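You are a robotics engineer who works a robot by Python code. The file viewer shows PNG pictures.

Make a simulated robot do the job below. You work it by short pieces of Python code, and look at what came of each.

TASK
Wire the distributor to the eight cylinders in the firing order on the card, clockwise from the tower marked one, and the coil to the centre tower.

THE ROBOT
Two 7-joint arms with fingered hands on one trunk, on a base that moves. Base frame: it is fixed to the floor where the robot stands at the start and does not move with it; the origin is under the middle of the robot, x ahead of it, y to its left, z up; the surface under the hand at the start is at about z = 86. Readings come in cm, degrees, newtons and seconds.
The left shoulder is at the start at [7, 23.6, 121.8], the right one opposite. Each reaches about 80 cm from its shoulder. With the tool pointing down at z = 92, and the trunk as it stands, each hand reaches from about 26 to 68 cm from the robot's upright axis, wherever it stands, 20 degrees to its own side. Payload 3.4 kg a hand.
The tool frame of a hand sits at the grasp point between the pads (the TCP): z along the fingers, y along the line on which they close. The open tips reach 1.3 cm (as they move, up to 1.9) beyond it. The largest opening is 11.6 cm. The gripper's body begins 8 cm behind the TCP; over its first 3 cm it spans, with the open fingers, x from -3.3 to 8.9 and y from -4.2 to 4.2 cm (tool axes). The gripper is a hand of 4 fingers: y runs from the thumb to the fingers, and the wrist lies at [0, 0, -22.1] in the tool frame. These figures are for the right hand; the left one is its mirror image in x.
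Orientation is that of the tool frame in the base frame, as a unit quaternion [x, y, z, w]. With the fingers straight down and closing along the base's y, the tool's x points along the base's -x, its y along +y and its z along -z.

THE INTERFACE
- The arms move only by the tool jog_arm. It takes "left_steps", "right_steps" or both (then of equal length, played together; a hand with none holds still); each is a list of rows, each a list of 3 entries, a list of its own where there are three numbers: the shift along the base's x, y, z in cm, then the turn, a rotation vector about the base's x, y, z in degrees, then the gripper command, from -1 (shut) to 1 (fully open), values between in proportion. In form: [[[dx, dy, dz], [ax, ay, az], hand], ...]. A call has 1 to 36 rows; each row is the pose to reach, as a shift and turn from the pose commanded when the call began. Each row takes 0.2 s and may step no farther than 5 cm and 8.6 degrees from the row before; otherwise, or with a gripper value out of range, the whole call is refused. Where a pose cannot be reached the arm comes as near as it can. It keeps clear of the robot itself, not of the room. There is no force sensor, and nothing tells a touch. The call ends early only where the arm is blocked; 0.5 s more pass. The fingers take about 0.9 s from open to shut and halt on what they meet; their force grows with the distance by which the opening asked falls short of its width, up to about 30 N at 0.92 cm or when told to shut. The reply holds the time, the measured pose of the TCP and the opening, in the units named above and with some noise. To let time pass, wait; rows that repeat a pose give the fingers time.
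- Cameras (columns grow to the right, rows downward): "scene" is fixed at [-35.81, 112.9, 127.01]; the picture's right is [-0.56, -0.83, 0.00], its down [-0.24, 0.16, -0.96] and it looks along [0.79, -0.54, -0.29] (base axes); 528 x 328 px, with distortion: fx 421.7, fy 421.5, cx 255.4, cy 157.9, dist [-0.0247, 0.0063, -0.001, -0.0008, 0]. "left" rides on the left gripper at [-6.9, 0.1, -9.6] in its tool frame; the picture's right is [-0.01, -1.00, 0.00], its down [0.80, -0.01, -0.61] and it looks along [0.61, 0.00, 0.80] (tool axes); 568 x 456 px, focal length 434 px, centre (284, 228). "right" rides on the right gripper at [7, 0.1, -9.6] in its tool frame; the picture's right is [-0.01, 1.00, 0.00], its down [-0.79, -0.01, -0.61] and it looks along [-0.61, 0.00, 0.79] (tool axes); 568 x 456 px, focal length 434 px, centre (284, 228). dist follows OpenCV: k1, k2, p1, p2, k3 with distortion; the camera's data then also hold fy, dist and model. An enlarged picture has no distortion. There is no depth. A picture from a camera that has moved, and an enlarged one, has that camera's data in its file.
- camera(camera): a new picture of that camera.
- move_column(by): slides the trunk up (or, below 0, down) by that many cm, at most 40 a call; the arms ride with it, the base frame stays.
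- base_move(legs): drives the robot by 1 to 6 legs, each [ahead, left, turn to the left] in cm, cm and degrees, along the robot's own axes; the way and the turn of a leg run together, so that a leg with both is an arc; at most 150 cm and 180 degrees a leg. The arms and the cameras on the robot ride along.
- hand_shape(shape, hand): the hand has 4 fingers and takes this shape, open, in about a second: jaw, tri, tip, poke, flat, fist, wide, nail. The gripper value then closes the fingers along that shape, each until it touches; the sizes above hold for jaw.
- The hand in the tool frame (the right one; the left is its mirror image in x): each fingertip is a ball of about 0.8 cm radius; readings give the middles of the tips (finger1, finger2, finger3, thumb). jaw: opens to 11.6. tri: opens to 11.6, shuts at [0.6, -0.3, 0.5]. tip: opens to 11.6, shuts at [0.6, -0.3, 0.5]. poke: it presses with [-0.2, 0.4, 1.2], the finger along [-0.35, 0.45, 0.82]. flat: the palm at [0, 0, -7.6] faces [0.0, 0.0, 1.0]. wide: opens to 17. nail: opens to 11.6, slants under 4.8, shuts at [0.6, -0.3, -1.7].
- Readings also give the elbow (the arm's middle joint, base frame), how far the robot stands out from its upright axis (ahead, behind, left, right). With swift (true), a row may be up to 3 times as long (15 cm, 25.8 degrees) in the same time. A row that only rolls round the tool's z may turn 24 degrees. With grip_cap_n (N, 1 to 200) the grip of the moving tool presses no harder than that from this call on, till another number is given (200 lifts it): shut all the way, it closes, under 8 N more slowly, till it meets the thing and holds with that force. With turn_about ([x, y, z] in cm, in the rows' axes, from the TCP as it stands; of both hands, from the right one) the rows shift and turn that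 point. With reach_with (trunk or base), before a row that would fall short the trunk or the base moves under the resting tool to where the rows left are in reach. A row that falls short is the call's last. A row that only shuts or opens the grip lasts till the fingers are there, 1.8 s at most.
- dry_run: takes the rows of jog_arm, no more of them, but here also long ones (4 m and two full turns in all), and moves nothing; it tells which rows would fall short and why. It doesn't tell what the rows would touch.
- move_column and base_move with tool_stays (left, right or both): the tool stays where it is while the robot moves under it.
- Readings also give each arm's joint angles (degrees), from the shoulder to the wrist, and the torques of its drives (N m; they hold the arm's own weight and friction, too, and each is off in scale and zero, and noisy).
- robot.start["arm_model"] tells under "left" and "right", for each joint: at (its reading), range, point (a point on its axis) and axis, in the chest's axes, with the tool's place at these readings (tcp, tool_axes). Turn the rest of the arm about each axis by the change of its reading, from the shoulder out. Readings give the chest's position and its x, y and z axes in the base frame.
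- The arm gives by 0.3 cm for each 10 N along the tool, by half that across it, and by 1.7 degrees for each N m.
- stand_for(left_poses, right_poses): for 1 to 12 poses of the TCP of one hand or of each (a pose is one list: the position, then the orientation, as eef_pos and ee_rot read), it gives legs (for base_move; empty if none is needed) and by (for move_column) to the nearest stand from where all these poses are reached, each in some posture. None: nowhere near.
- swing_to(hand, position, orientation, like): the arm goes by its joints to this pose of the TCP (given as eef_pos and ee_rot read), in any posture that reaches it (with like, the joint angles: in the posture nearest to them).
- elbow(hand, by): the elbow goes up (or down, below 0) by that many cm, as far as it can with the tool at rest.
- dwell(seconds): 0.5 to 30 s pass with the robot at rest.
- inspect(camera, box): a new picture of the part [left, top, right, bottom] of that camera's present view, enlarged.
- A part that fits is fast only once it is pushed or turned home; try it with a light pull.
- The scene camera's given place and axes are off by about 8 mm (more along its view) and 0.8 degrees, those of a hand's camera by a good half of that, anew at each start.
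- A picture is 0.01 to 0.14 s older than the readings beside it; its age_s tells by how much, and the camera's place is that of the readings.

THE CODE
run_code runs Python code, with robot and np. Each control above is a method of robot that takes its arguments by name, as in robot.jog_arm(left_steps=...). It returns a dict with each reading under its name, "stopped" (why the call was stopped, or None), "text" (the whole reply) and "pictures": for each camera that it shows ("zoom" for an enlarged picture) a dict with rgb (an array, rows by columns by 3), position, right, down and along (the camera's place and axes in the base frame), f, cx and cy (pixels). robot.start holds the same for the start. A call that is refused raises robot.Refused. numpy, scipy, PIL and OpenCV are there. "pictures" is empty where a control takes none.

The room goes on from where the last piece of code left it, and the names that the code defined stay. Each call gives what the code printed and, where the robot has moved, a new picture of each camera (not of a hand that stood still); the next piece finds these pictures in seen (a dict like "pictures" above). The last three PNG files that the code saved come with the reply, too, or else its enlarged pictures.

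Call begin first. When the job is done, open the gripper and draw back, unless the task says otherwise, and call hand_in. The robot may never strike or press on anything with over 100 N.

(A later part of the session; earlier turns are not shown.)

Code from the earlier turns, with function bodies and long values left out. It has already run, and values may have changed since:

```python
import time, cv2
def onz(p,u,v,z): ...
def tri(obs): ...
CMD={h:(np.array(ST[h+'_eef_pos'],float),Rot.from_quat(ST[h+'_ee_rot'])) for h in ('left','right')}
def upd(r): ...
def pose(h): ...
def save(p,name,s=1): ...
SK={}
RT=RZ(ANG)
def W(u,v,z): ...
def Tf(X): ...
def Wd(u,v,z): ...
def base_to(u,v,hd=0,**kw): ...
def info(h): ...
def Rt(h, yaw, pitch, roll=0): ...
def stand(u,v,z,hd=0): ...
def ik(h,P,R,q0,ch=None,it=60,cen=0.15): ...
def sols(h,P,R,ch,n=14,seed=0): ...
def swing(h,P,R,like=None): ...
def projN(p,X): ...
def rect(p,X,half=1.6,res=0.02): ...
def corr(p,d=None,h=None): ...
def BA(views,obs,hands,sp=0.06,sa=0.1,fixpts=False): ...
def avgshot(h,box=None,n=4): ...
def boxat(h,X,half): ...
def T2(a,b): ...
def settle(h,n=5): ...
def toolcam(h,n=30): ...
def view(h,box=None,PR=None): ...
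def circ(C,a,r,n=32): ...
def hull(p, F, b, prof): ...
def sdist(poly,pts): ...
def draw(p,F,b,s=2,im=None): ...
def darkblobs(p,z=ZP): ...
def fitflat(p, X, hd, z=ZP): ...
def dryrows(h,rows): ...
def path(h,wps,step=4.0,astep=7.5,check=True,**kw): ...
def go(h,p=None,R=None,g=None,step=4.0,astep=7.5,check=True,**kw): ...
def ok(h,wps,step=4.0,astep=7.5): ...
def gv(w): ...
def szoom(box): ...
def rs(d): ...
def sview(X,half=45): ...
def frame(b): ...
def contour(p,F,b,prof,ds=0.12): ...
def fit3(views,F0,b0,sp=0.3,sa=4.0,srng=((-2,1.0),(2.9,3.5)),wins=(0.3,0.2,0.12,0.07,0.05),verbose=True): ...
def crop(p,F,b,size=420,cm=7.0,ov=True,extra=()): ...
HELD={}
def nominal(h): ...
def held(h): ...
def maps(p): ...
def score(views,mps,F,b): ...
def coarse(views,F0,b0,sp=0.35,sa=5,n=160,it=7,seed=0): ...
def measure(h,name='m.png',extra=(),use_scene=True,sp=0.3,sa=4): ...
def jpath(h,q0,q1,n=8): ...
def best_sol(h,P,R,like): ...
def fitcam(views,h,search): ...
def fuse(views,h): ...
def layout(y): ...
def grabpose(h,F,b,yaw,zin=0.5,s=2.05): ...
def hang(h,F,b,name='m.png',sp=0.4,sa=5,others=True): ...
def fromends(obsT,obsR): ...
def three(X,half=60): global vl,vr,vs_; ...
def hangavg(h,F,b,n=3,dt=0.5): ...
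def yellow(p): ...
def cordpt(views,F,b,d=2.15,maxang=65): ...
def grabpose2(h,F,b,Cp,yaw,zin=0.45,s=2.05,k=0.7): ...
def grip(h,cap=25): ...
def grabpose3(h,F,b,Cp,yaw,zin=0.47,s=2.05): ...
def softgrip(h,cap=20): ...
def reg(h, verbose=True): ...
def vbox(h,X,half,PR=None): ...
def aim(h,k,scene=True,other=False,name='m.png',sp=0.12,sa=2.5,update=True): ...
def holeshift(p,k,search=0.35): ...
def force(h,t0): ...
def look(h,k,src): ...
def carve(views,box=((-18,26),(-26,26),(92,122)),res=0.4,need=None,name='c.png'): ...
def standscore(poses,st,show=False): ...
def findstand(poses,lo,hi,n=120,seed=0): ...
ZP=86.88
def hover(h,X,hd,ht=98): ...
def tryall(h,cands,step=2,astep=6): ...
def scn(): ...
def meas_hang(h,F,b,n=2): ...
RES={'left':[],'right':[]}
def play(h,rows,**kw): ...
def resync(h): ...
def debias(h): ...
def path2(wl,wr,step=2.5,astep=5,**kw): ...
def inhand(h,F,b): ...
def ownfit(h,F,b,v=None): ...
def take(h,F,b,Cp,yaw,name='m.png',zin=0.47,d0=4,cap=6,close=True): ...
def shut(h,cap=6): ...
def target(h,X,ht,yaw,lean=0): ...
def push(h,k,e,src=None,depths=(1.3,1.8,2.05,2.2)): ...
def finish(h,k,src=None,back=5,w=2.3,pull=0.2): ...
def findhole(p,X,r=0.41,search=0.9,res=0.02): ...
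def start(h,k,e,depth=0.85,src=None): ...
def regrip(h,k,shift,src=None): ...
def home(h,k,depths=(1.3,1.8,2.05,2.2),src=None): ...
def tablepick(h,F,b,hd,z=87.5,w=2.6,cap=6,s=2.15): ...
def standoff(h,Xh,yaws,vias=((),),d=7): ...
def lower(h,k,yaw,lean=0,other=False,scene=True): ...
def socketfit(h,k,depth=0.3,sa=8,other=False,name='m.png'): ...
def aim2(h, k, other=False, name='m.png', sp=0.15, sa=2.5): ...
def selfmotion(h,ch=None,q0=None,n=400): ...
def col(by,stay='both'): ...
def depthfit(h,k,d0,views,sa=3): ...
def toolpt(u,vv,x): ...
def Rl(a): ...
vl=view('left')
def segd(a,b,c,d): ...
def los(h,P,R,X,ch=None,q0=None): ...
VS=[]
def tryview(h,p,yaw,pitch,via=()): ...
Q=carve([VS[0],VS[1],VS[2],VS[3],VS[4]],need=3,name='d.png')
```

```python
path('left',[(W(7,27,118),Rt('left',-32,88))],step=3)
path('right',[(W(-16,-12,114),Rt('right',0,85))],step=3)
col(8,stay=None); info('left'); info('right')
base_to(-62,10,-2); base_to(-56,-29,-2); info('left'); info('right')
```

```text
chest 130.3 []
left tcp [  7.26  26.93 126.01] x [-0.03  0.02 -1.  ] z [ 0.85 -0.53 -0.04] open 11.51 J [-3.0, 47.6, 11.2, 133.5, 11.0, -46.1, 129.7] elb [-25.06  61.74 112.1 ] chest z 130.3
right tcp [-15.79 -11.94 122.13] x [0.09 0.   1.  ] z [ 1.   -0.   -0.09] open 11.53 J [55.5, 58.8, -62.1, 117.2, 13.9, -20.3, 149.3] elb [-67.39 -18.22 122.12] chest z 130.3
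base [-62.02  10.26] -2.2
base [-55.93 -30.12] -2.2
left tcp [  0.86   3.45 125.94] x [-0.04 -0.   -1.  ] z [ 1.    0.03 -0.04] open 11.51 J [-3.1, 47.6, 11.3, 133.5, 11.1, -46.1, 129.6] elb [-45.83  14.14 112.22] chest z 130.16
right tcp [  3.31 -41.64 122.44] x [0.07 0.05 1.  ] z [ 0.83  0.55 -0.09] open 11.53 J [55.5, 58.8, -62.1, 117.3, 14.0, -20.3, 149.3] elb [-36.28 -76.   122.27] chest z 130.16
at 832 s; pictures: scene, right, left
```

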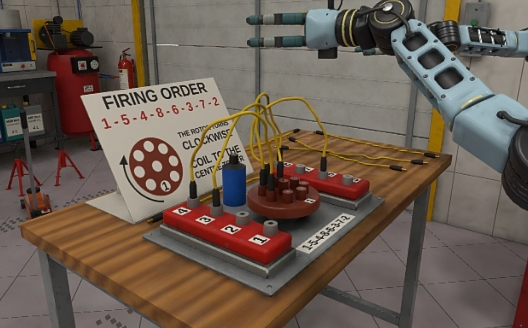

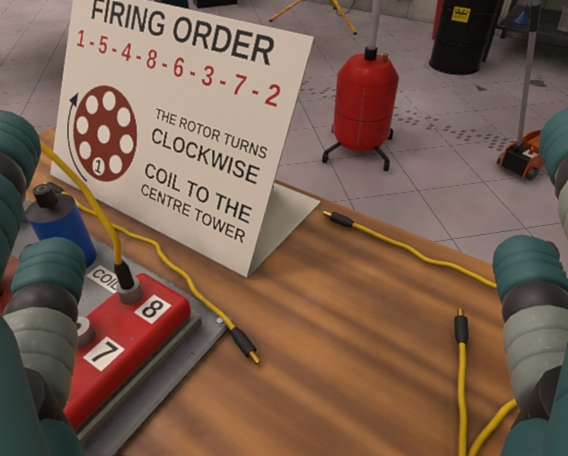

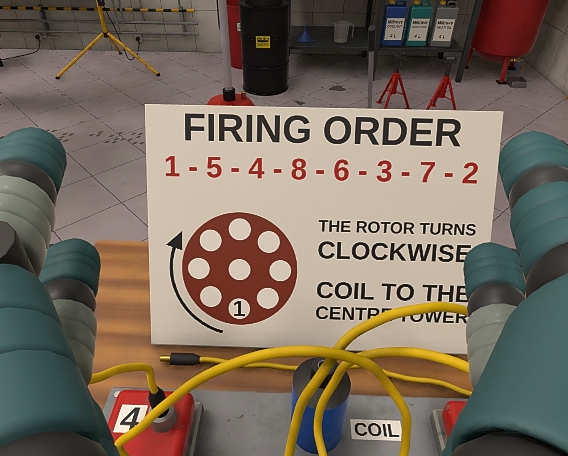

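```python
w=tryall('right',[[(W(3,-50,116),Rt('right',15,50)),(W(0,-57,108),Rt('right',0,15))]],step=3,astep=7)
path('right',w); info('right'); vr=view('right')
```

```text
0 every row is in reach
right tcp [  0.13 -57.1  107.76] x [ 0.97 -0.    0.26] z [ 0.26  0.   -0.97] open 11.53 J [78.0, 51.4, -76.0, 92.9, 73.5, -83.0, 128.5] elb [-31.58 -73.72 126.96] chest z 130.23
at 835 s; pictures: scene, right
```

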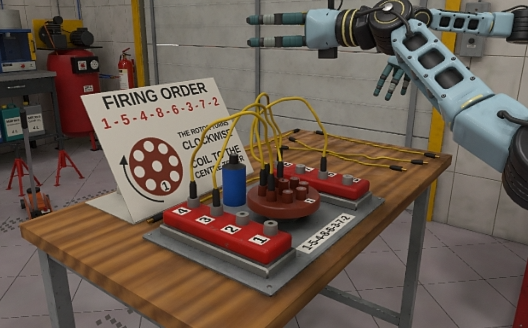

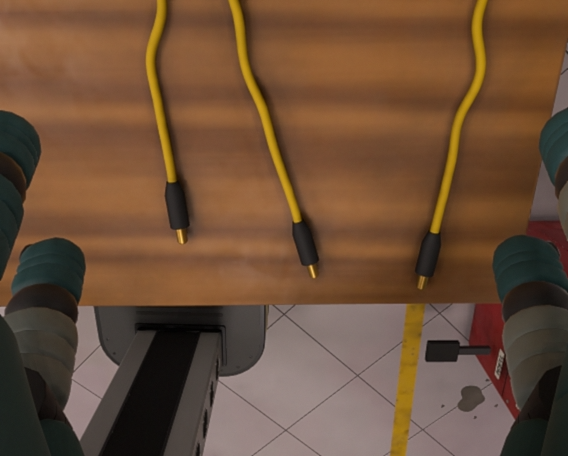

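```python
for uv in [(177,205),(305,243),(429,254)]: print(Tf(onz(vr,*uv,ZP)))
X=onz(vr,305,243,ZP); d=Tf(onz(vr,297,222,ZP))-Tf(onz(vr,311,265,ZP)); hd=np.degrees(np.arctan2(d[1],d[0])); print(hd)
F,b,hd=hover('right',X,hd); info('right')
```

```text
[ -6.93 -48.61  86.88]
[-10.16 -58.38  86.88]
[-11.17 -68.25  86.88]
17.03010185436139
plug [-11.78 -58.81  86.88] hd 15.5 rms 0.36 off -0.38
right tcp [ -5.8  -57.19  97.68] x [0.96 0.29 0.  ] z [ 0.    0.01 -1.  ] open 5.73 J [70.9, 50.5, -82.2, 89.9, 78.0, -82.6, 110.3] elb [-31.59 -73.36 124.18] chest z 130.21
at 837 s; pictures: scene, right, f.png
```

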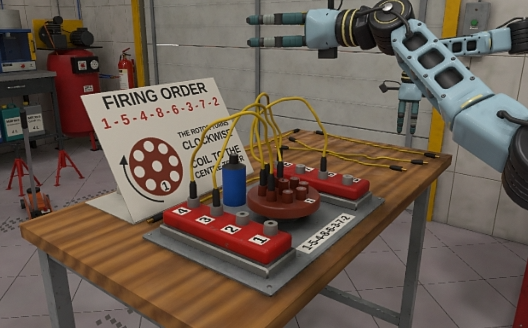

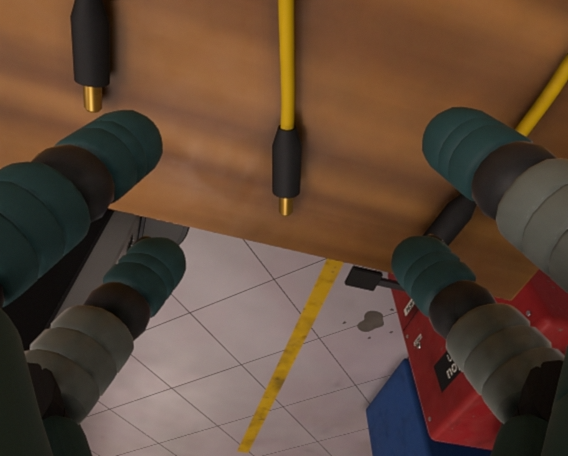

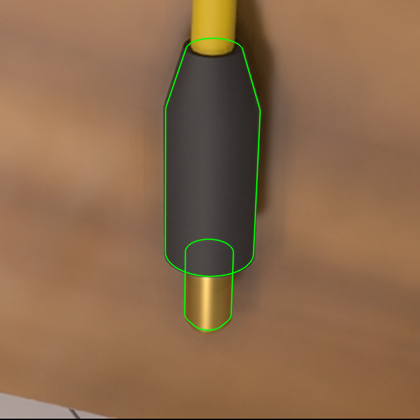

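```python
a=tablepick('right',F,b,hd)
if a:
    w=tryall('right',[[(W(-4,-52,102),Rt('right',18,15)),(W(0,-46,120),Rt('right',45,55)),(W(-1,-42,134),Rt('right',70,85)),(W(-4,-41,140),Rt('right',75,90))]],step=2.5,astep=6)
    path('right',w[:2],step=2,astep=5); s=scn(); print(grip('right',6))
    path('right',w[2:],step=2,astep=5); info('right'); print(grip('right',6)); save(s,'f.png')
```

```text
debias right 5 [ 0.1  -0.16 -0.22] [ 0.21  0.04 -0.08]
plug [-11.55 -58.79  86.88] hd 15.6 rms 0.43 off -1.04
z err 0.11
gap plug 2.57 gap cord 1.93 mid 0.09
0 every row is in reach
gap plug 2.6 gap cord 1.93 mid 0.1
True
right tcp [ -4.11 -40.81 139.97] x [-0.  0.  1.] z [ 0.26  0.97 -0.  ] open 0.08 J [66.4, 53.8, -40.9, 99.5, 138.0, -48.8, 42.6] elb [-33.27 -74.76 125.11] chest z 130.16
gap plug 2.6 gap cord 1.93 mid 0.1
True
at 852 s; pictures: scene, right, m.png, f.png
```

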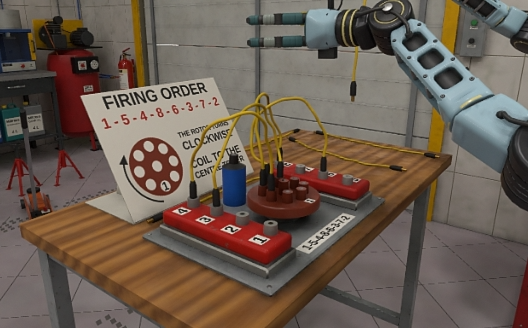

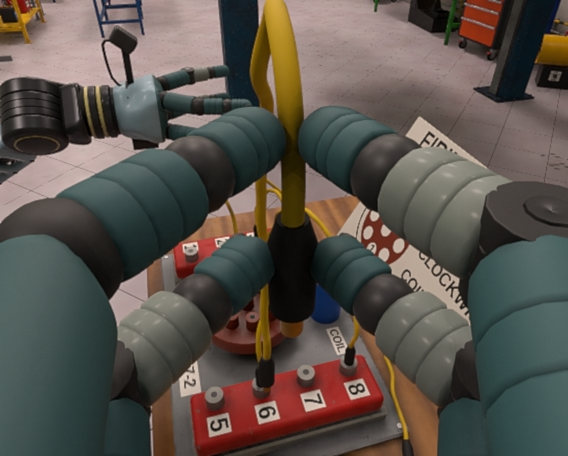

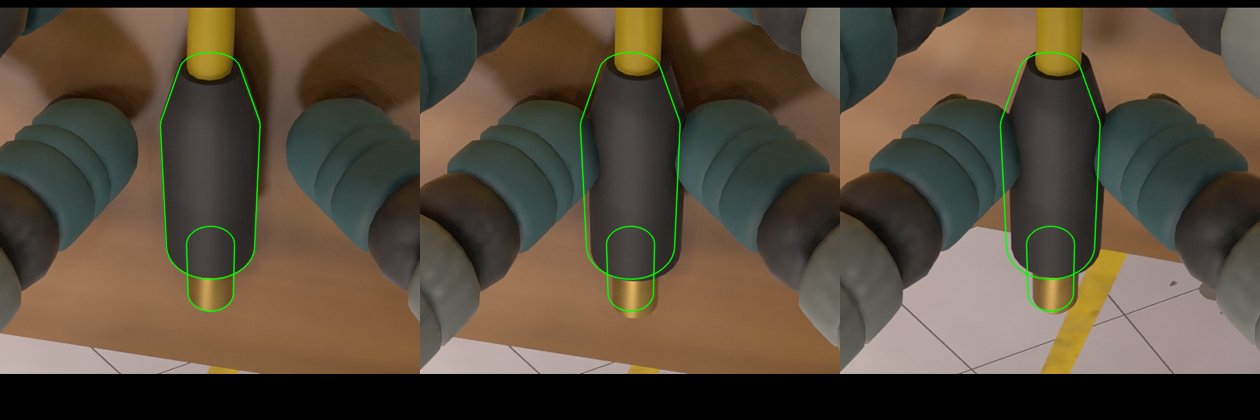

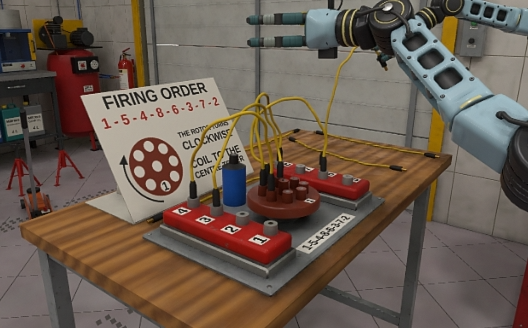

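```python
w=tryall('left',[[(W(-6,-6,126),Rt('left',-8,90),gv(4)),(W(-12,-16,118),Rt('left',-5,90))]],step=3); path('left',w,step=3)
upd(robot.dwell(seconds=6)); vr=view('right'); s=scn(); vl=view('left'); info('left')
save(np.hstack([vr['rgb'],vl['rgb']]),'m.png')
```

```text
0 left hand would fall short: row 3, 4, 5, 6, 7, 8, 9 (row 3: joint 4 at its end (1 is at the shoulder); short by 1.7 cm and 1.0 degrees; the 
Traceback (most recent call last):
  File "code190", line 1, in <module>
    w=tryall('left',[[(W(-6,-6,126),Rt('left',-8,90),gv(4)),(W(-12,-16,118),Rt('left',-5,90))]],step=3); path('left',w,step=3)
                                                                                                         ~~~~^^^^^^^^^^^^^^^^^
  File "code25", line 5, in path
    rows=mkrows(h,wps,step,astep); r=None
  File "code3", line 14, in mkrows
    for w in wps:
             ^^^
TypeError: 'NoneType' object is not iterable
at 854 s; pictures: scene
```

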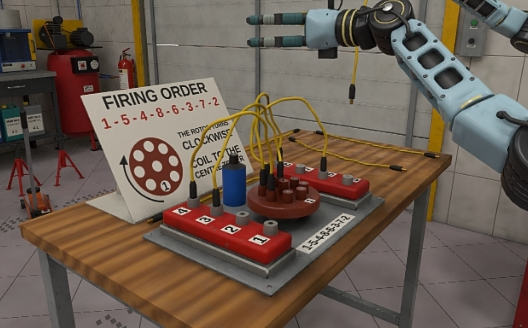

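```python
w=tryall('left',[[(W(-2,-10,123),Rt('left',-8,90),gv(4)),(W(-7,-17,116),Rt('left',-8,90)),(W(-10,-20,112),Rt('left',-5,90))],
 [(W(-1,-12,123),Rt('left',-15,90),gv(4)),(W(-6,-18,116),Rt('left',-15,90)),(W(-9,-20,112),Rt('left',-10,90))]],step=3); path('left',w,step=3)
upd(robot.dwell(seconds=5)); vr=view('right'); s=scn(); vl=view('left'); info('left')
```

```text
0 every row is in reach
left tcp [ -9.9  -19.88 112.13] x [ 0. -0. -1.] z [ 1.   -0.09  0.  ] open 4.12 J [-25.5, 10.2, -29.2, 136.6, -60.3, -32.0, 141.5] elb [-57.43  -2.54 104.57] chest z 130.21
at 864 s; pictures: scene, right, left
```

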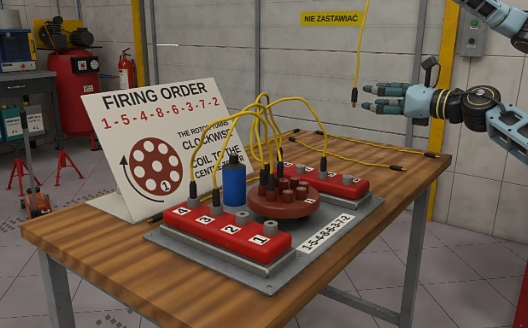

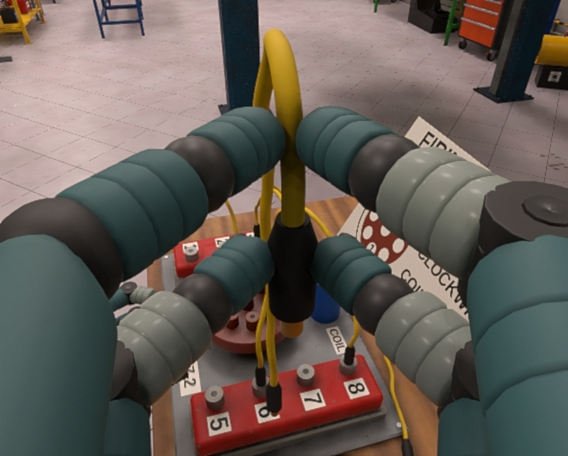

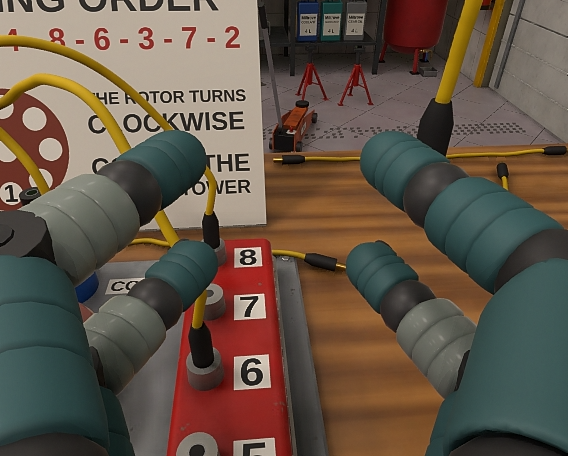

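```python
Xh,res=tri([(vr,273,398),(s,354,96),(vl,433,130)]); print(Tf(Xh),res)
F,b,yaw=standoff('left',Xh,[-5,0,-10,5]); F,b,Cp,off=meas_hang('left',F,b)
```

```text
[ -1.63 -27.84 110.57] [0.3298753504726534, 0.274735546736498, 0.3476172965195501]
-5 every row is in reach
debias left 5 [-0.    0.01  0.05] [ 0.   -0.15 -0.11]
left tcp [ -9.06 -27.14 112.81] x [ 0. -0. -1.] z [ 1.   -0.09  0.  ] open 4.12 J [-20.1, -1.9, -39.0, 128.0, -69.4, -35.1, 138.7] elb [-55.62  -8.52 103.84] chest z 130.09
fit n [134, 145] med cm 0.01
hang score 7.5 [ -1.61 -27.86 108.86] [0.01 0.01 1.  ]
fit n [134, 145] med cm 0.011
hang score 7.5 [ -1.61 -27.86 108.86] [0.   0.01 1.  ]
fit n [134, 145] med cm 0.011
hang score 7.5 [ -1.61 -27.86 108.85] [0.   0.01 1.  ]
cord off [ 0.01 -0.25 -0.01] 0.3
at 870 s; pictures: scene, left, h.png
```

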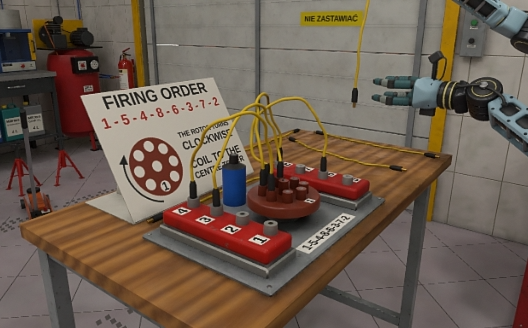

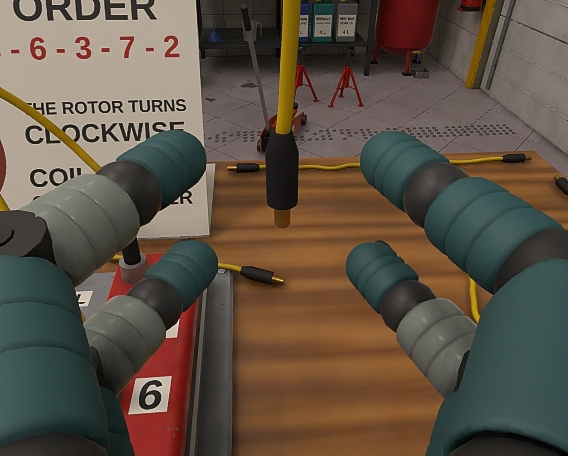

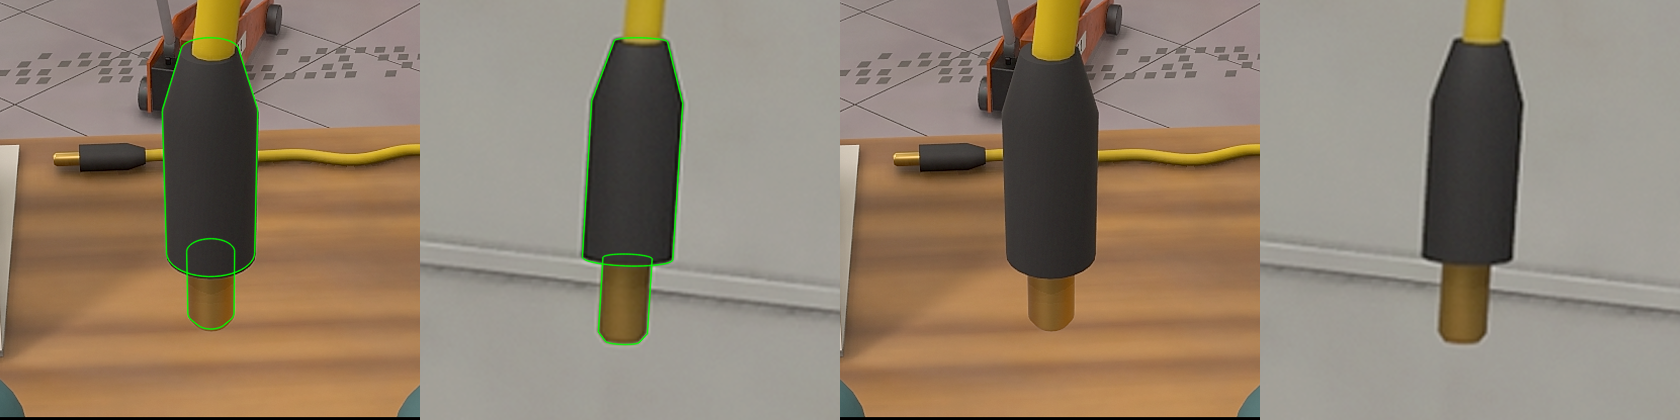

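```python
take('left',F,b,Cp,yaw,zin=0.43,close=False); info('left'); print(RT.inv().apply(pose('left')[0]-CMD['left'][0]))
```

```text
planned [1.9  0.   0.43] own [ 1.92 -0.11  0.27]
own+scene [ 1.92 -0.11  0.31]
left tcp [ -1.98 -27.94 112.97] x [-0.01  0.06 -1.  ] z [ 1.   -0.09 -0.01] open 2.46 J [-5.6, -5.5, -33.7, 116.9, -57.7, -36.5, 129.8] elb [-48.32 -10.31 102.89] chest z 130.18
[ 0.03 -0.02  0.16]
at 873 s; pictures: scene, left, m.png
```

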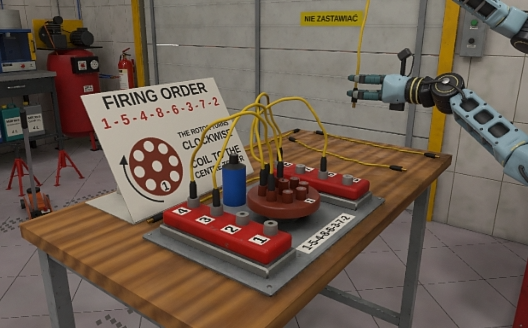

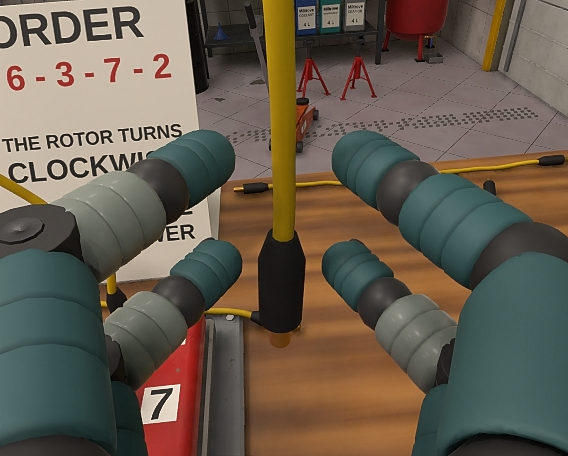

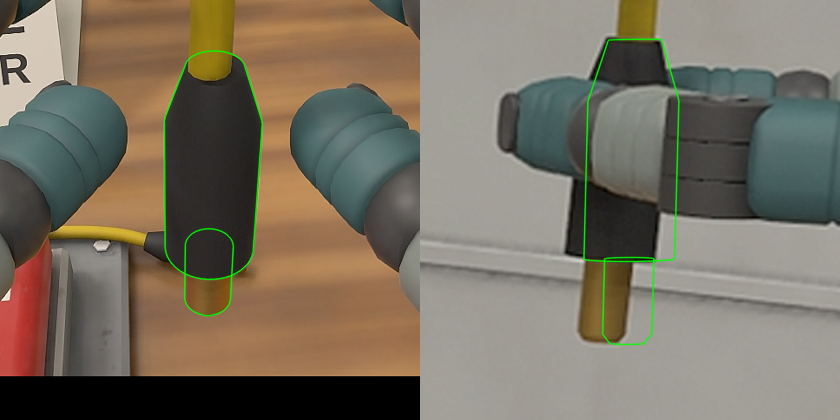

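```python
P,R=CMD['left']; HELD['left']=(R.inv().apply(F-P),R.inv().apply(b))
a,im=shut('left'); save(np.hstack(im),'m.png')
```

```text
gap plug 2.61 gap cord 2.02 mid 0.01
after [ 1.92 -0.03  0.56] [-1.    0.02  0.08]
at 878 s; pictures: scene, left, m.png
```

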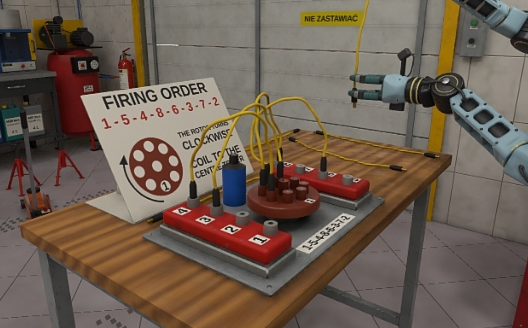

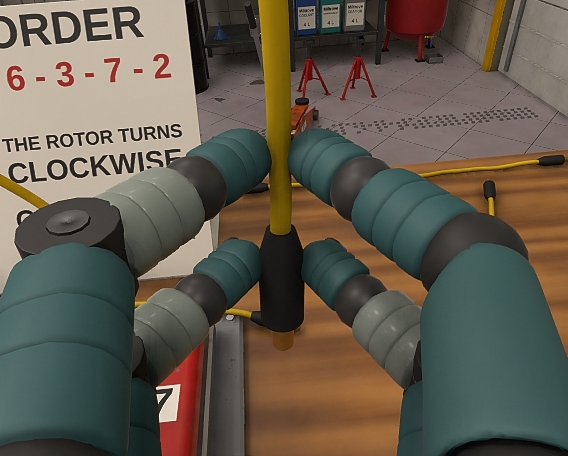

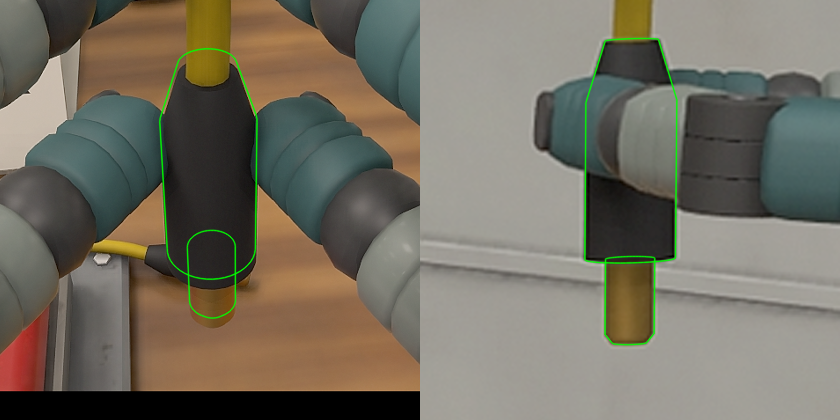

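```python
poses=[('right','c7',*target('right',SK['c7'],-2,86)),('right','c7up',*target('right',SK['c7'],6,86)),('right','tr',W(5,-28,118),Rt('right',80,90)),
('left','hold',W(-2,-12,118),Rt('left',-5,90)),('left','E',*target('left',SK['E'],-2,0)),('left','Eup',W(-6,-6,108),Rt('left',0,90))]
best=findstand(poses,[-60,-45,116,-10],[-42,-15,134,30]); print(standscore(poses,[-50,-28,124,10],True))
```

```text
[-56. -42. 116.  29.] 35.4
   right c7 [ 35.   9. -10.  65.  96. -53.  11.] 0.0 32 [-21.31 -54.5   95.53]
   right c7up [ 39.  14. -13.  74.  92. -51.  27.] 0.0 37 [-19.31 -55.52  97.16]
   right tr [ 36.  30.  -3. 101.  87. -57.  56.] 0.0 43 [-17.92 -63.52  98.57]
   left hold [ 42.  10. -27. 107.  24. -47. 100.] 0.0 33 [-46.27  -5.69  97.59]
   left E [ 27.  16. -30.  85.  38.  -7.  77.] 0.0 39 [-52.42  -6.41  93.37]
   left Eup [ 21.  15. -19. 112.  26. -36.  90.] 0.0 32 [-54.24  -7.24  92.28]
   right c7 [ 28.   5. -17.  62. 104. -63.  -2.] 0.0 28 [-23.84 -49.14 101.25]
   right c7up [ 30.   9. -20.  76. 101. -60.  14.] 0.0 32 [-23.09 -50.97 101.76]
   right tr [ 26.  23.  -5. 102.  99. -65.  39.] 0.0 42 [-23.82 -58.21 102.67]
   left hold [  2.   7. -27. 141. -15. -52. 107.] 0.0 3 [-44.16  -1.15  96.89]
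   left E [-17.   2. -10. 111.   3.   0.  84.] 0.0 25 [-52.65  -4.37  97.07]
   left Eup [-26.   6. -15. 140. -14. -25. 102.] 0.0 4 [-56.89  -3.2   98.24]
5.558588354629175
at 878 s; pictures: none, as the robot has not moved
```

```python
path2([(W(-3,-25,118),Rt('left',-3,90))],[(W(-2,-40,134),Rt('right',77,90)),(W(1,-39,126),Rt('right',78,90))],step=1.2,astep=3); print(grip('left',6),grip('right',6))
base_to(-56,-36,12,tool_stays='both'); base_to(-53,-40,26,tool_stays='both'); col(-7); info('left'); info('right'); print(grip('left',6),grip('right',6))
```

```text
gap plug 2.61 gap cord 2.02 mid 0.01
gap plug 2.53 gap cord 1.82 mid 0.07
True True
base [-55.96 -29.48] 5.1
base [-55.96 -29.48] 5.5
chest 130.16 []
left tcp [ -2.92 -25.1  117.87] x [-0.  0. -1.] z [ 1.   -0.05 -0.  ] open 0.0 J [-0.4, -7.9, -38.1, 120.0, -47.7, -41.9, 121.9] elb [-48.38 -10.74 103.26] chest z 130.16
right tcp [  1.05 -38.98 126.09] x [ 0. -0.  1.] z [0.21 0.98 0.  ] open 0.06 J [44.4, 55.4, -35.7, 93.8, 143.9, -50.6, 18.8] elb [-31.23 -72.39 119.77] chest z 130.16
gap plug 2.61 gap cord 2.02 mid 0.01
gap plug 2.53 gap cord 1.82 mid 0.07
True True
at 887 s; pictures: scene, right, left
```

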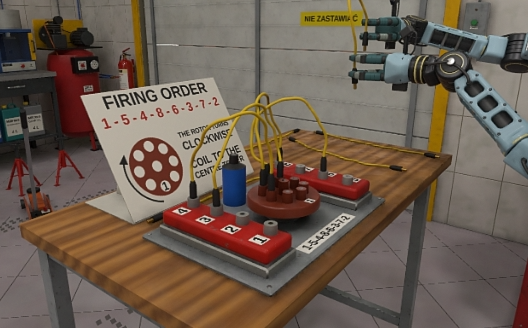

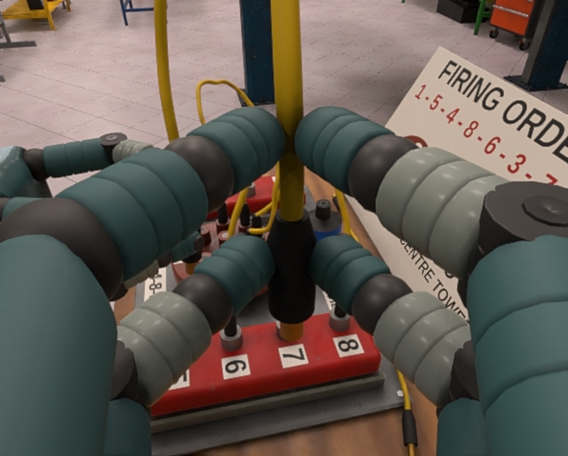

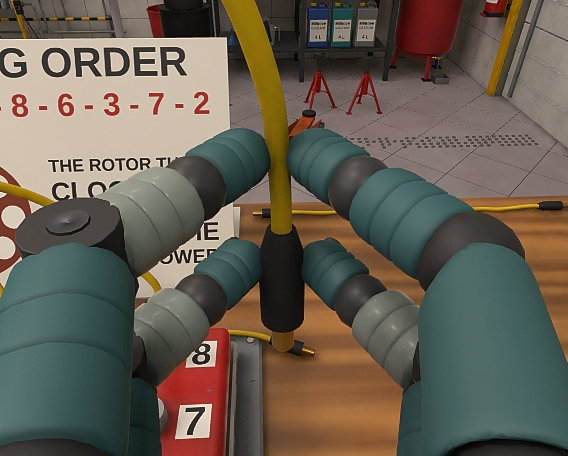

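```python
r=base_to(-54,-42,5.5,tool_stays='both'); print(r.get('stopped'))
r=base_to(-54,-42,24,tool_stays='both'); print(r.get('stopped'))
col(-7); info('left'); info('right'); print(grip('left',6),grip('right',6))
```

```text
base [-54.02 -41.99] 5.2
None
base [-53.9  -41.74] 24.3
None
chest 123.33 []
left tcp [ -3.   -25.03 117.98] x [-0.01  0.   -1.  ] z [ 1.   -0.06 -0.01] open 0.0 J [19.5, 0.6, -38.8, 122.6, -12.0, -50.8, 110.4] elb [-46.39 -14.27  98.21] chest z 123.33
right tcp [  1.06 -39.   126.04] x [0. 0. 1.] z [ 0.21  0.98 -0.  ] open 0.02 J [22.2, 83.7, -14.1, 119.7, 155.3, -24.1, 25.7] elb [-23.56 -83.63 120.8 ] chest z 123.33
gap plug 2.61 gap cord 2.02 mid 0.01
gap plug 2.41 gap cord 1.82 mid 0.08
True True
at 896 s; pictures: scene, right, left
```

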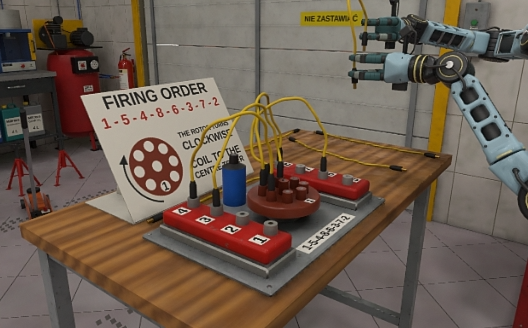

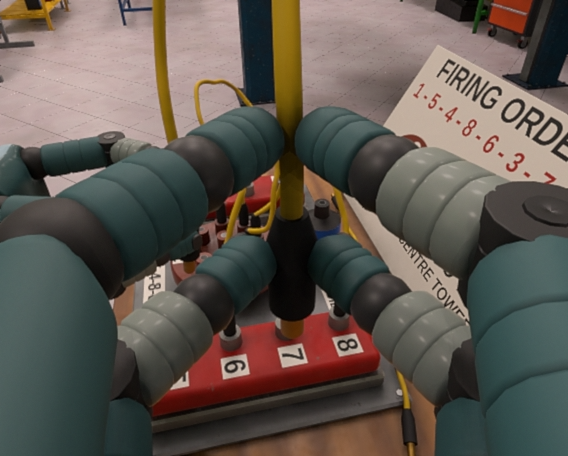

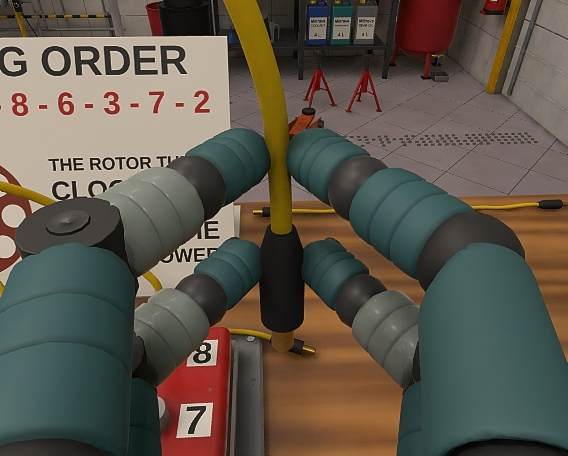

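```python
path2([(W(-3,-23,128),Rt('left',-3,90)),(W(-3,-22,139),Rt('left',-3,90))],[(W(1,-37,120),Rt('right',70,90)),(W(0,-35,113.5),Rt('right',60,90))],step=1.2,astep=3)
print(grip('left',6),grip('right',6)); info('right'); info('left'); s=scn(); save(s,'f.png')
go('right',g=gv(4)); P,R=CMD['right']; go('right',P-R.apply([0,0,8]),R,step=2); upd(robot.dwell(seconds=6)); vr=view('right'); s=scn(); vl=view('left')
```

```text
gap plug 2.61 gap cord 2.02 mid 0.01
gap plug 2.41 gap cord 1.82 mid 0.08
True True
right tcp [  0.18 -35.   113.55] x [0. 0. 1.] z [ 0.5   0.87 -0.  ] open 0.02 J [28.4, 78.1, -45.7, 131.8, 140.7, 14.9, 20.8] elb [-22.03 -82.57 117.5 ] chest z 123.21
left tcp [ -3.05 -21.93 138.94] x [ 0.  0. -1.] z [ 1.   -0.05  0.  ] open 0.0 J [56.4, -9.5, -25.2, 115.9, 4.9, -80.0, 104.9] elb [-33.   -13.12 110.59] chest z 123.21
at 910 s; pictures: scene, right, left, f.png
```

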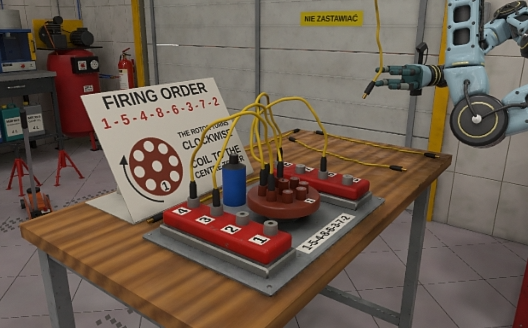

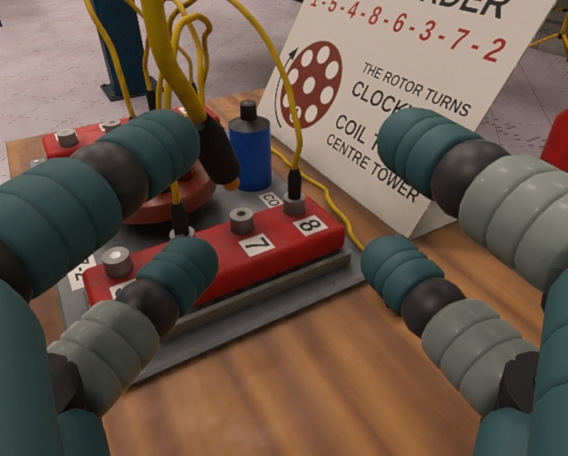

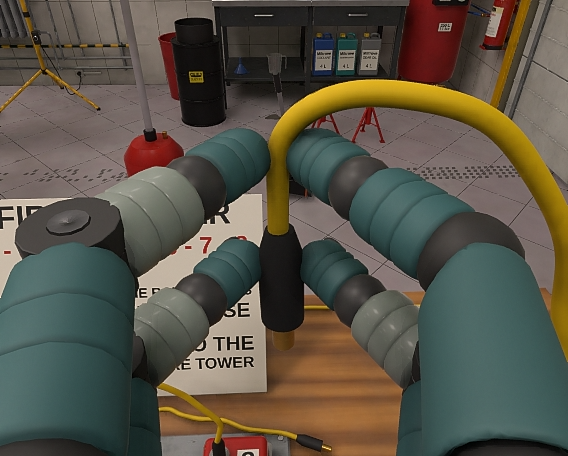

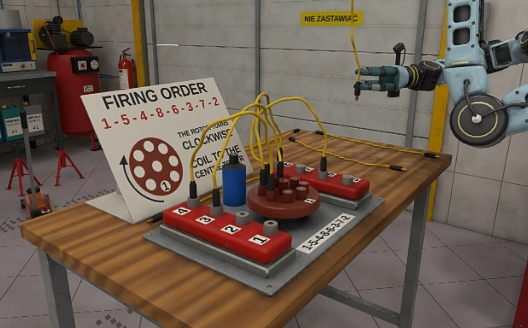

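```python
Xa,r1=tri([(vr,232,187),(s,363,98)]); Xb,r2=tri([(vr,203,122),(s,375,81)]); print(Tf(Xa),Tf(Xb),r1,r2,np.linalg.norm(Xa-Xb))
b=(Xb-Xa)/np.linalg.norm(Xb-Xa); F=Xa+1.4*b
F,b=hang('right',F,b,sp=0.4,sa=8); F,b,Cp,off=meas_hang('right',F,b); print(Tf(Cp)); info('right')
```

```text
[ -1.76 -32.95 109.1 ] [ -3.61 -35.21 113.5 ] [0.14835617217597608, 0.148356172176003] [0.009861425545907807, 0.009861425545934084] 5.277419043697498
fit n [65, 136] med cm 0.008
hang score 8.0 [ -1.5  -32.81 110.26] [-0.35 -0.37  0.86]
fit n [77, 136] med cm 0.007
hang score 8.1 [ -1.39 -33.63 110.36] [-0.34 -0.36  0.87]
fit n [73, 136] med cm 0.008
hang score 8.2 [ -2.03 -33.23 110.23] [-0.36 -0.33  0.87]
cord off [-0.29 -0.2  -0.24] 0.19
[ -4.04 -35.67 115.14]
right tcp [ -3.91 -41.8  113.52] x [0. 0. 1.] z [0.5  0.87 0.  ] open 4.0 J [16.2, 105.6, -44.7, 141.6, 98.6, 30.6, 71.3] elb [-26.37 -85.05 129.07] chest z 123.16
at 920 s; pictures: scene, m.png, h.png
```

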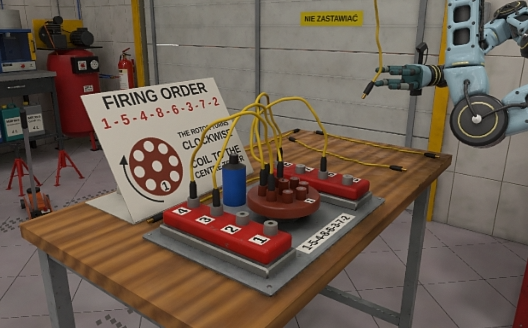

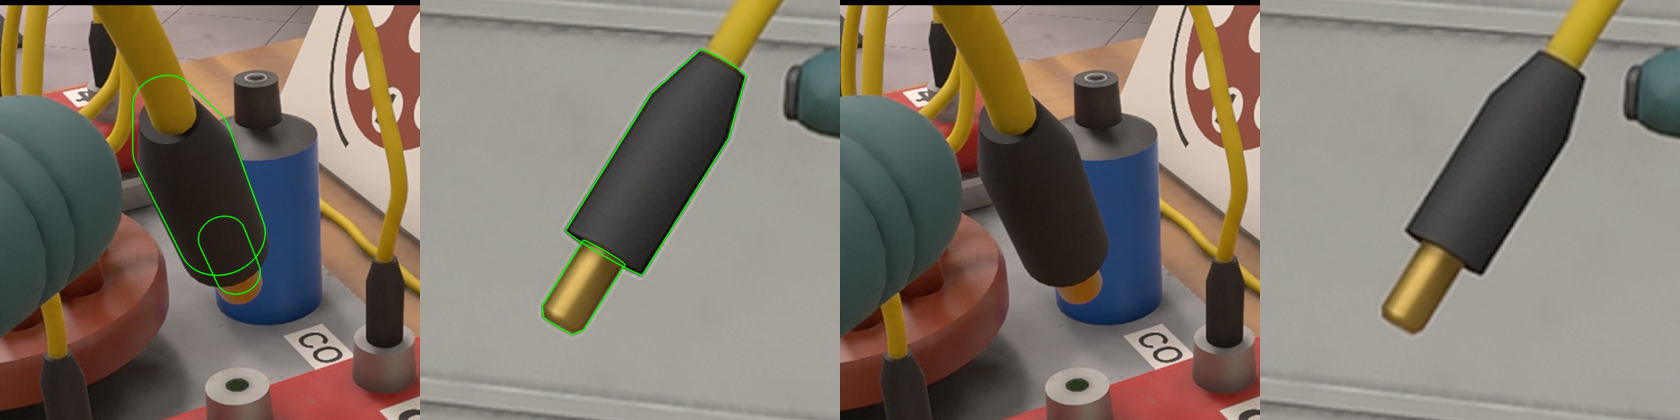

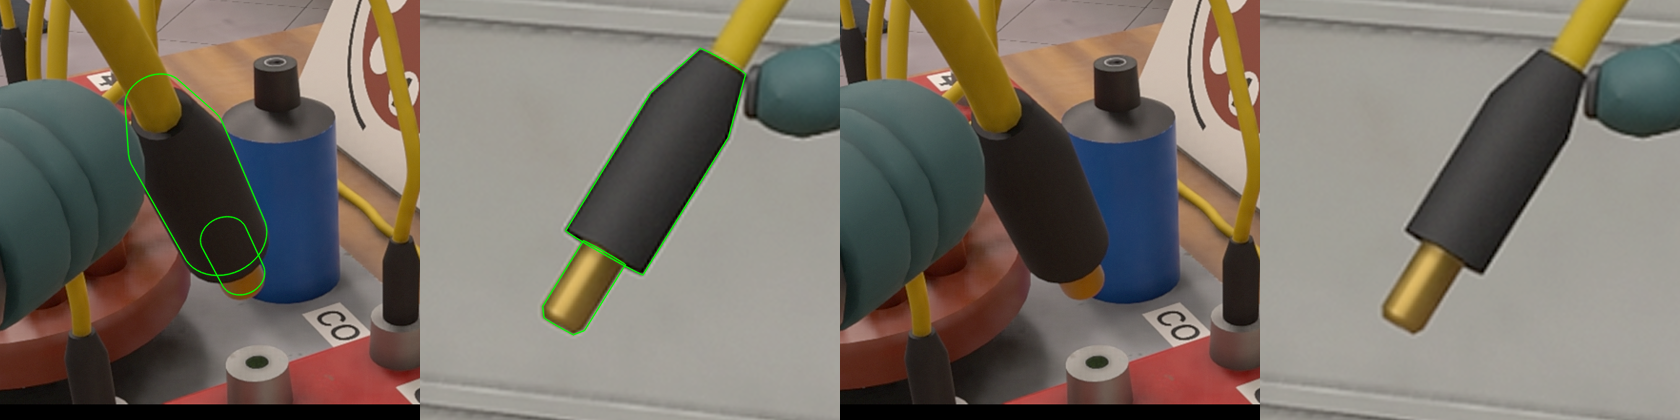

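```python
path('left',[(W(5,-21,140),Rt('left',-3,90))],step=0.7)
w=tryall('right',[[(W(1,-41,110),Rt('right',48,105))]],step=2,astep=5); path('right',w,step=2,astep=5); info('right')
print(selfmotion('right')); r=upd(robot.elbow(hand='right',by=-25)); info('right')
```

```text
0 every row is in reach
right tcp [  1.08 -40.8  109.94] x [-0.17 -0.19  0.97] z [0.65 0.72 0.26] open 4.0 J [11.7, 77.5, -47.8, 126.9, 94.7, 42.4, 53.0] elb [-24.04 -83.2  115.8 ] chest z 123.17
(array([ 12.,  77., -48., 127.,  95.,  42.,  52.]), np.float64(3.641040657411476e-06), [(array([ 104.,   73., -147.,  127.,  105.,   61.,   57.]), array([-18.17, -80.44, 123.02])), (array([-20.,  28.,   2., 127., -52.,   8., 172.]), array([-37.3 , -75.1 ,  99.54]))])
right tcp [  0.9  -40.94 110.11] x [-0.17 -0.19  0.97] z [0.65 0.72 0.26] open 4.1 J [-20.5, 35.7, -0.2, 127.2, 5.6, 5.4, 118.4] elb [-36.07 -77.71 101.58] chest z 123.16
at 927 s; pictures: scene, right, left
```

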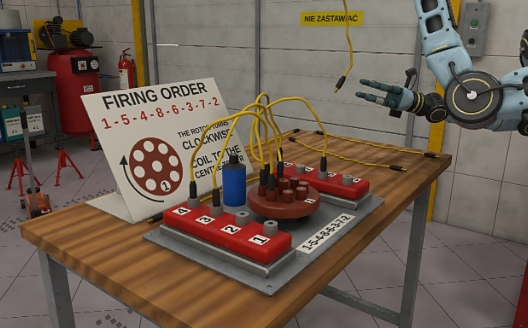

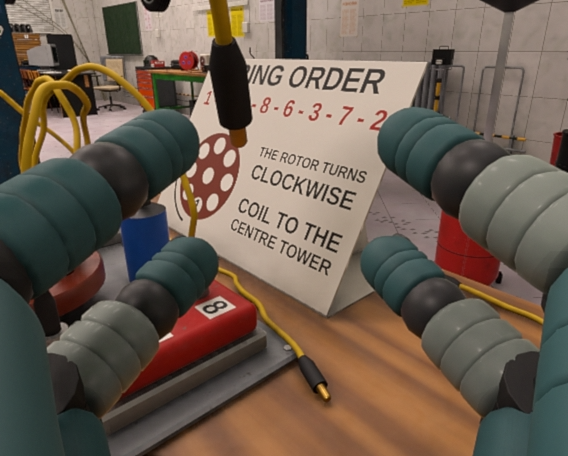

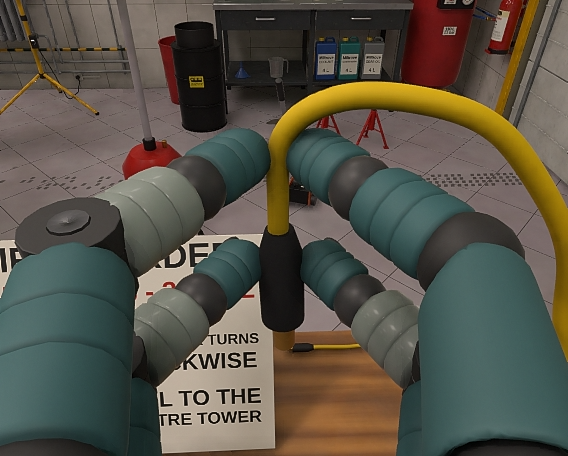

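```python
upd(robot.dwell(seconds=10)); F=F+Wd(8,1,1); F,b=hang('right',F,b,sp=0.8,sa=8); F,b,Cp,off=meas_hang('right',F,b); print(Tf(Cp))
for yaw in (45,55,65):
    Pg,Rg,zg=grabpose3('right',F,b,Cp,yaw,zin=0.4); print(yaw,Tf(Pg),RT.inv().apply(zg),ok('right',[(Pg-zg*7,Rg),(Pg,Rg),(W(7,-30,113),Rt('right',75,92)),(W(6,-20,106),Rt('right',86,90)),(W(5.8,-15.8,97.7),Rt('right',86,90))]))
```

```text
fit n [95, 138] med cm 0.01
hang score 8.9 [  6.43 -32.42 111.24] [-0.34 -0.37  0.86]
fit n [93, 138] med cm 0.009
hang score 8.8 [  6.43 -32.42 111.24] [-0.34 -0.37  0.86]
fit n [94, 138] med cm 0.009
hang score 8.9 [  6.43 -32.42 111.23] [-0.34 -0.37  0.86]
cord off [-0.24  0.31 -0.  ] 0.16
[  4.2  -34.28 116.29]
45 [  4.73 -33.99 114.46] [0.58 0.65 0.49] (True, 'every row is in reach')
55 [  4.79 -34.04 114.47] [0.43 0.77 0.46] (True, 'every row is in reach')
65 [  4.85 -34.08 114.48] [0.27 0.87 0.42] (True, 'every row is in reach')
at 939 s; pictures: scene, m.png, h.png
```

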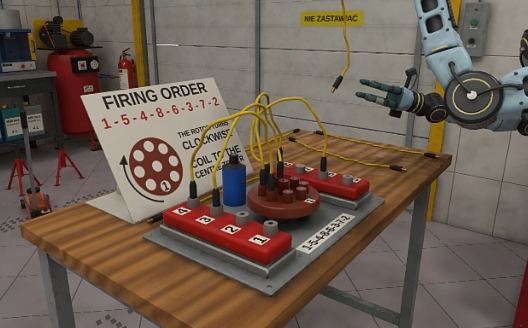

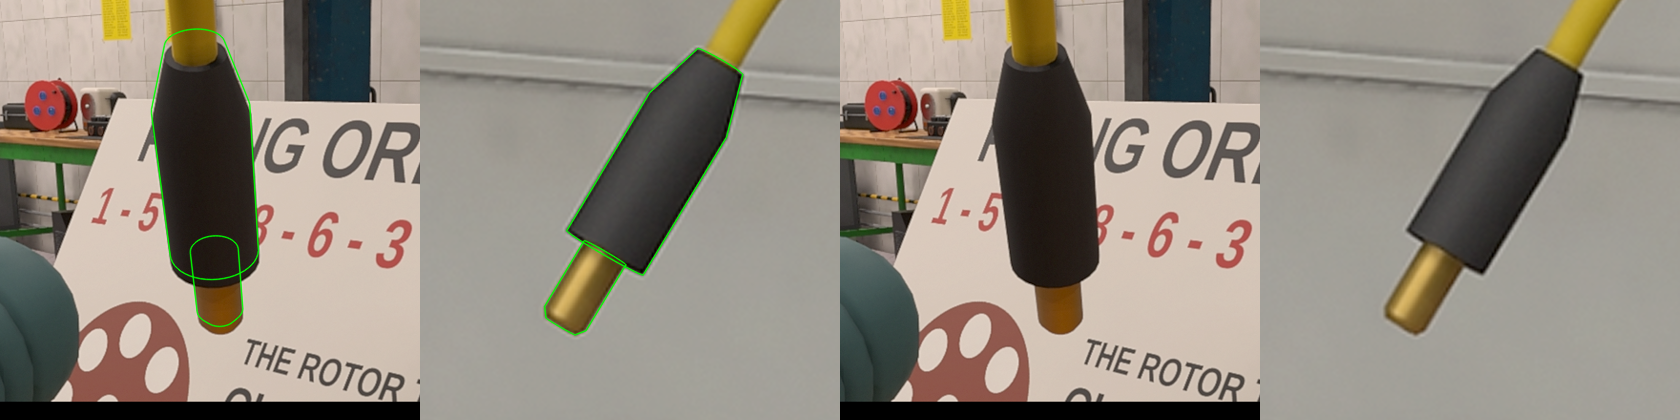

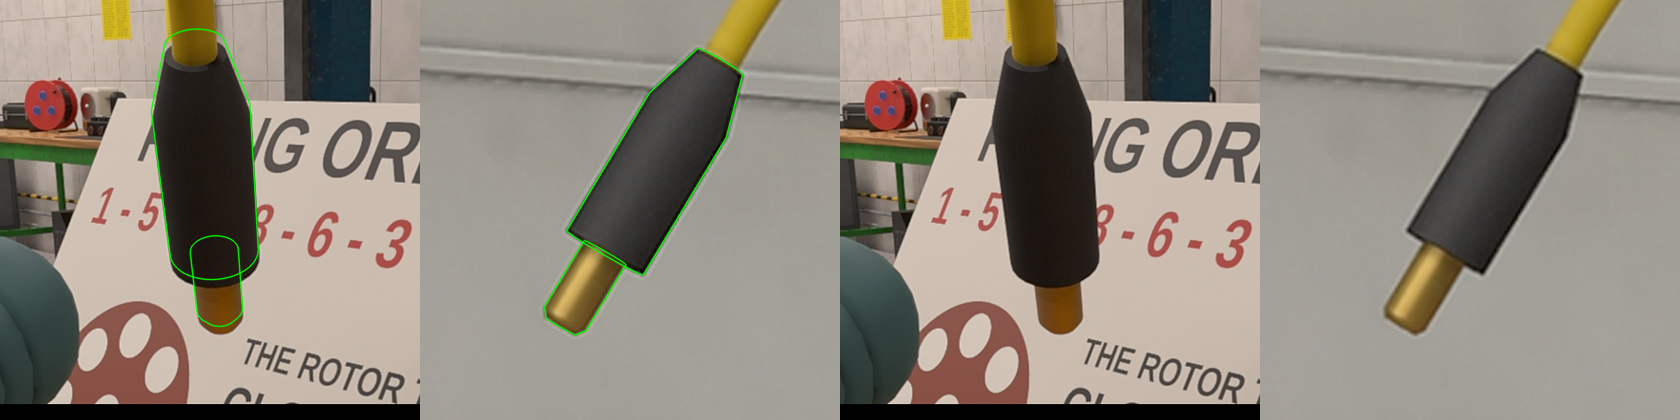

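```python
yaw=52; Pg,Rg,zg=grabpose('right',F,b,yaw,0.4); RES['right']=[]
for dd in (9,8,7.5,7): go('right',Pg-zg*dd,Rg,step=2,astep=5)
debias('right'); F,b=hang('right',F,b,sp=0.3,sa=3,name='h.png'); Cp=F+5.85*b
take('right',F,b,Cp,yaw,zin=0.38,close=False); info('right'); print(CMD['right'][1].inv().apply(pose('right')[0]-CMD['right'][0]))
```

```text
debias right 4 [0.03 0.05 0.13] [ 0.03 -0.09 -0.23]
fit n [136, 138] med cm 0.01
hang score 9.2 [  6.43 -32.4  111.21] [-0.34 -0.37  0.87]
planned [-1.9  -0.    0.38] own [-1.77 -0.02  0.32]
own+scene [-1.87 -0.02  0.4 ]
right tcp [  4.9  -34.17 114.31] x [-0.34 -0.37  0.87] z [0.51 0.7  0.5 ] open 2.58 J [3.1, 26.5, -12.6, 108.4, -1.6, 18.7, 119.3] elb [-29.73 -69.35  98.58] chest z 122.98
[-0.1   0.04 -0.1 ]
at 945 s; pictures: scene, right, h.png, m.png
```

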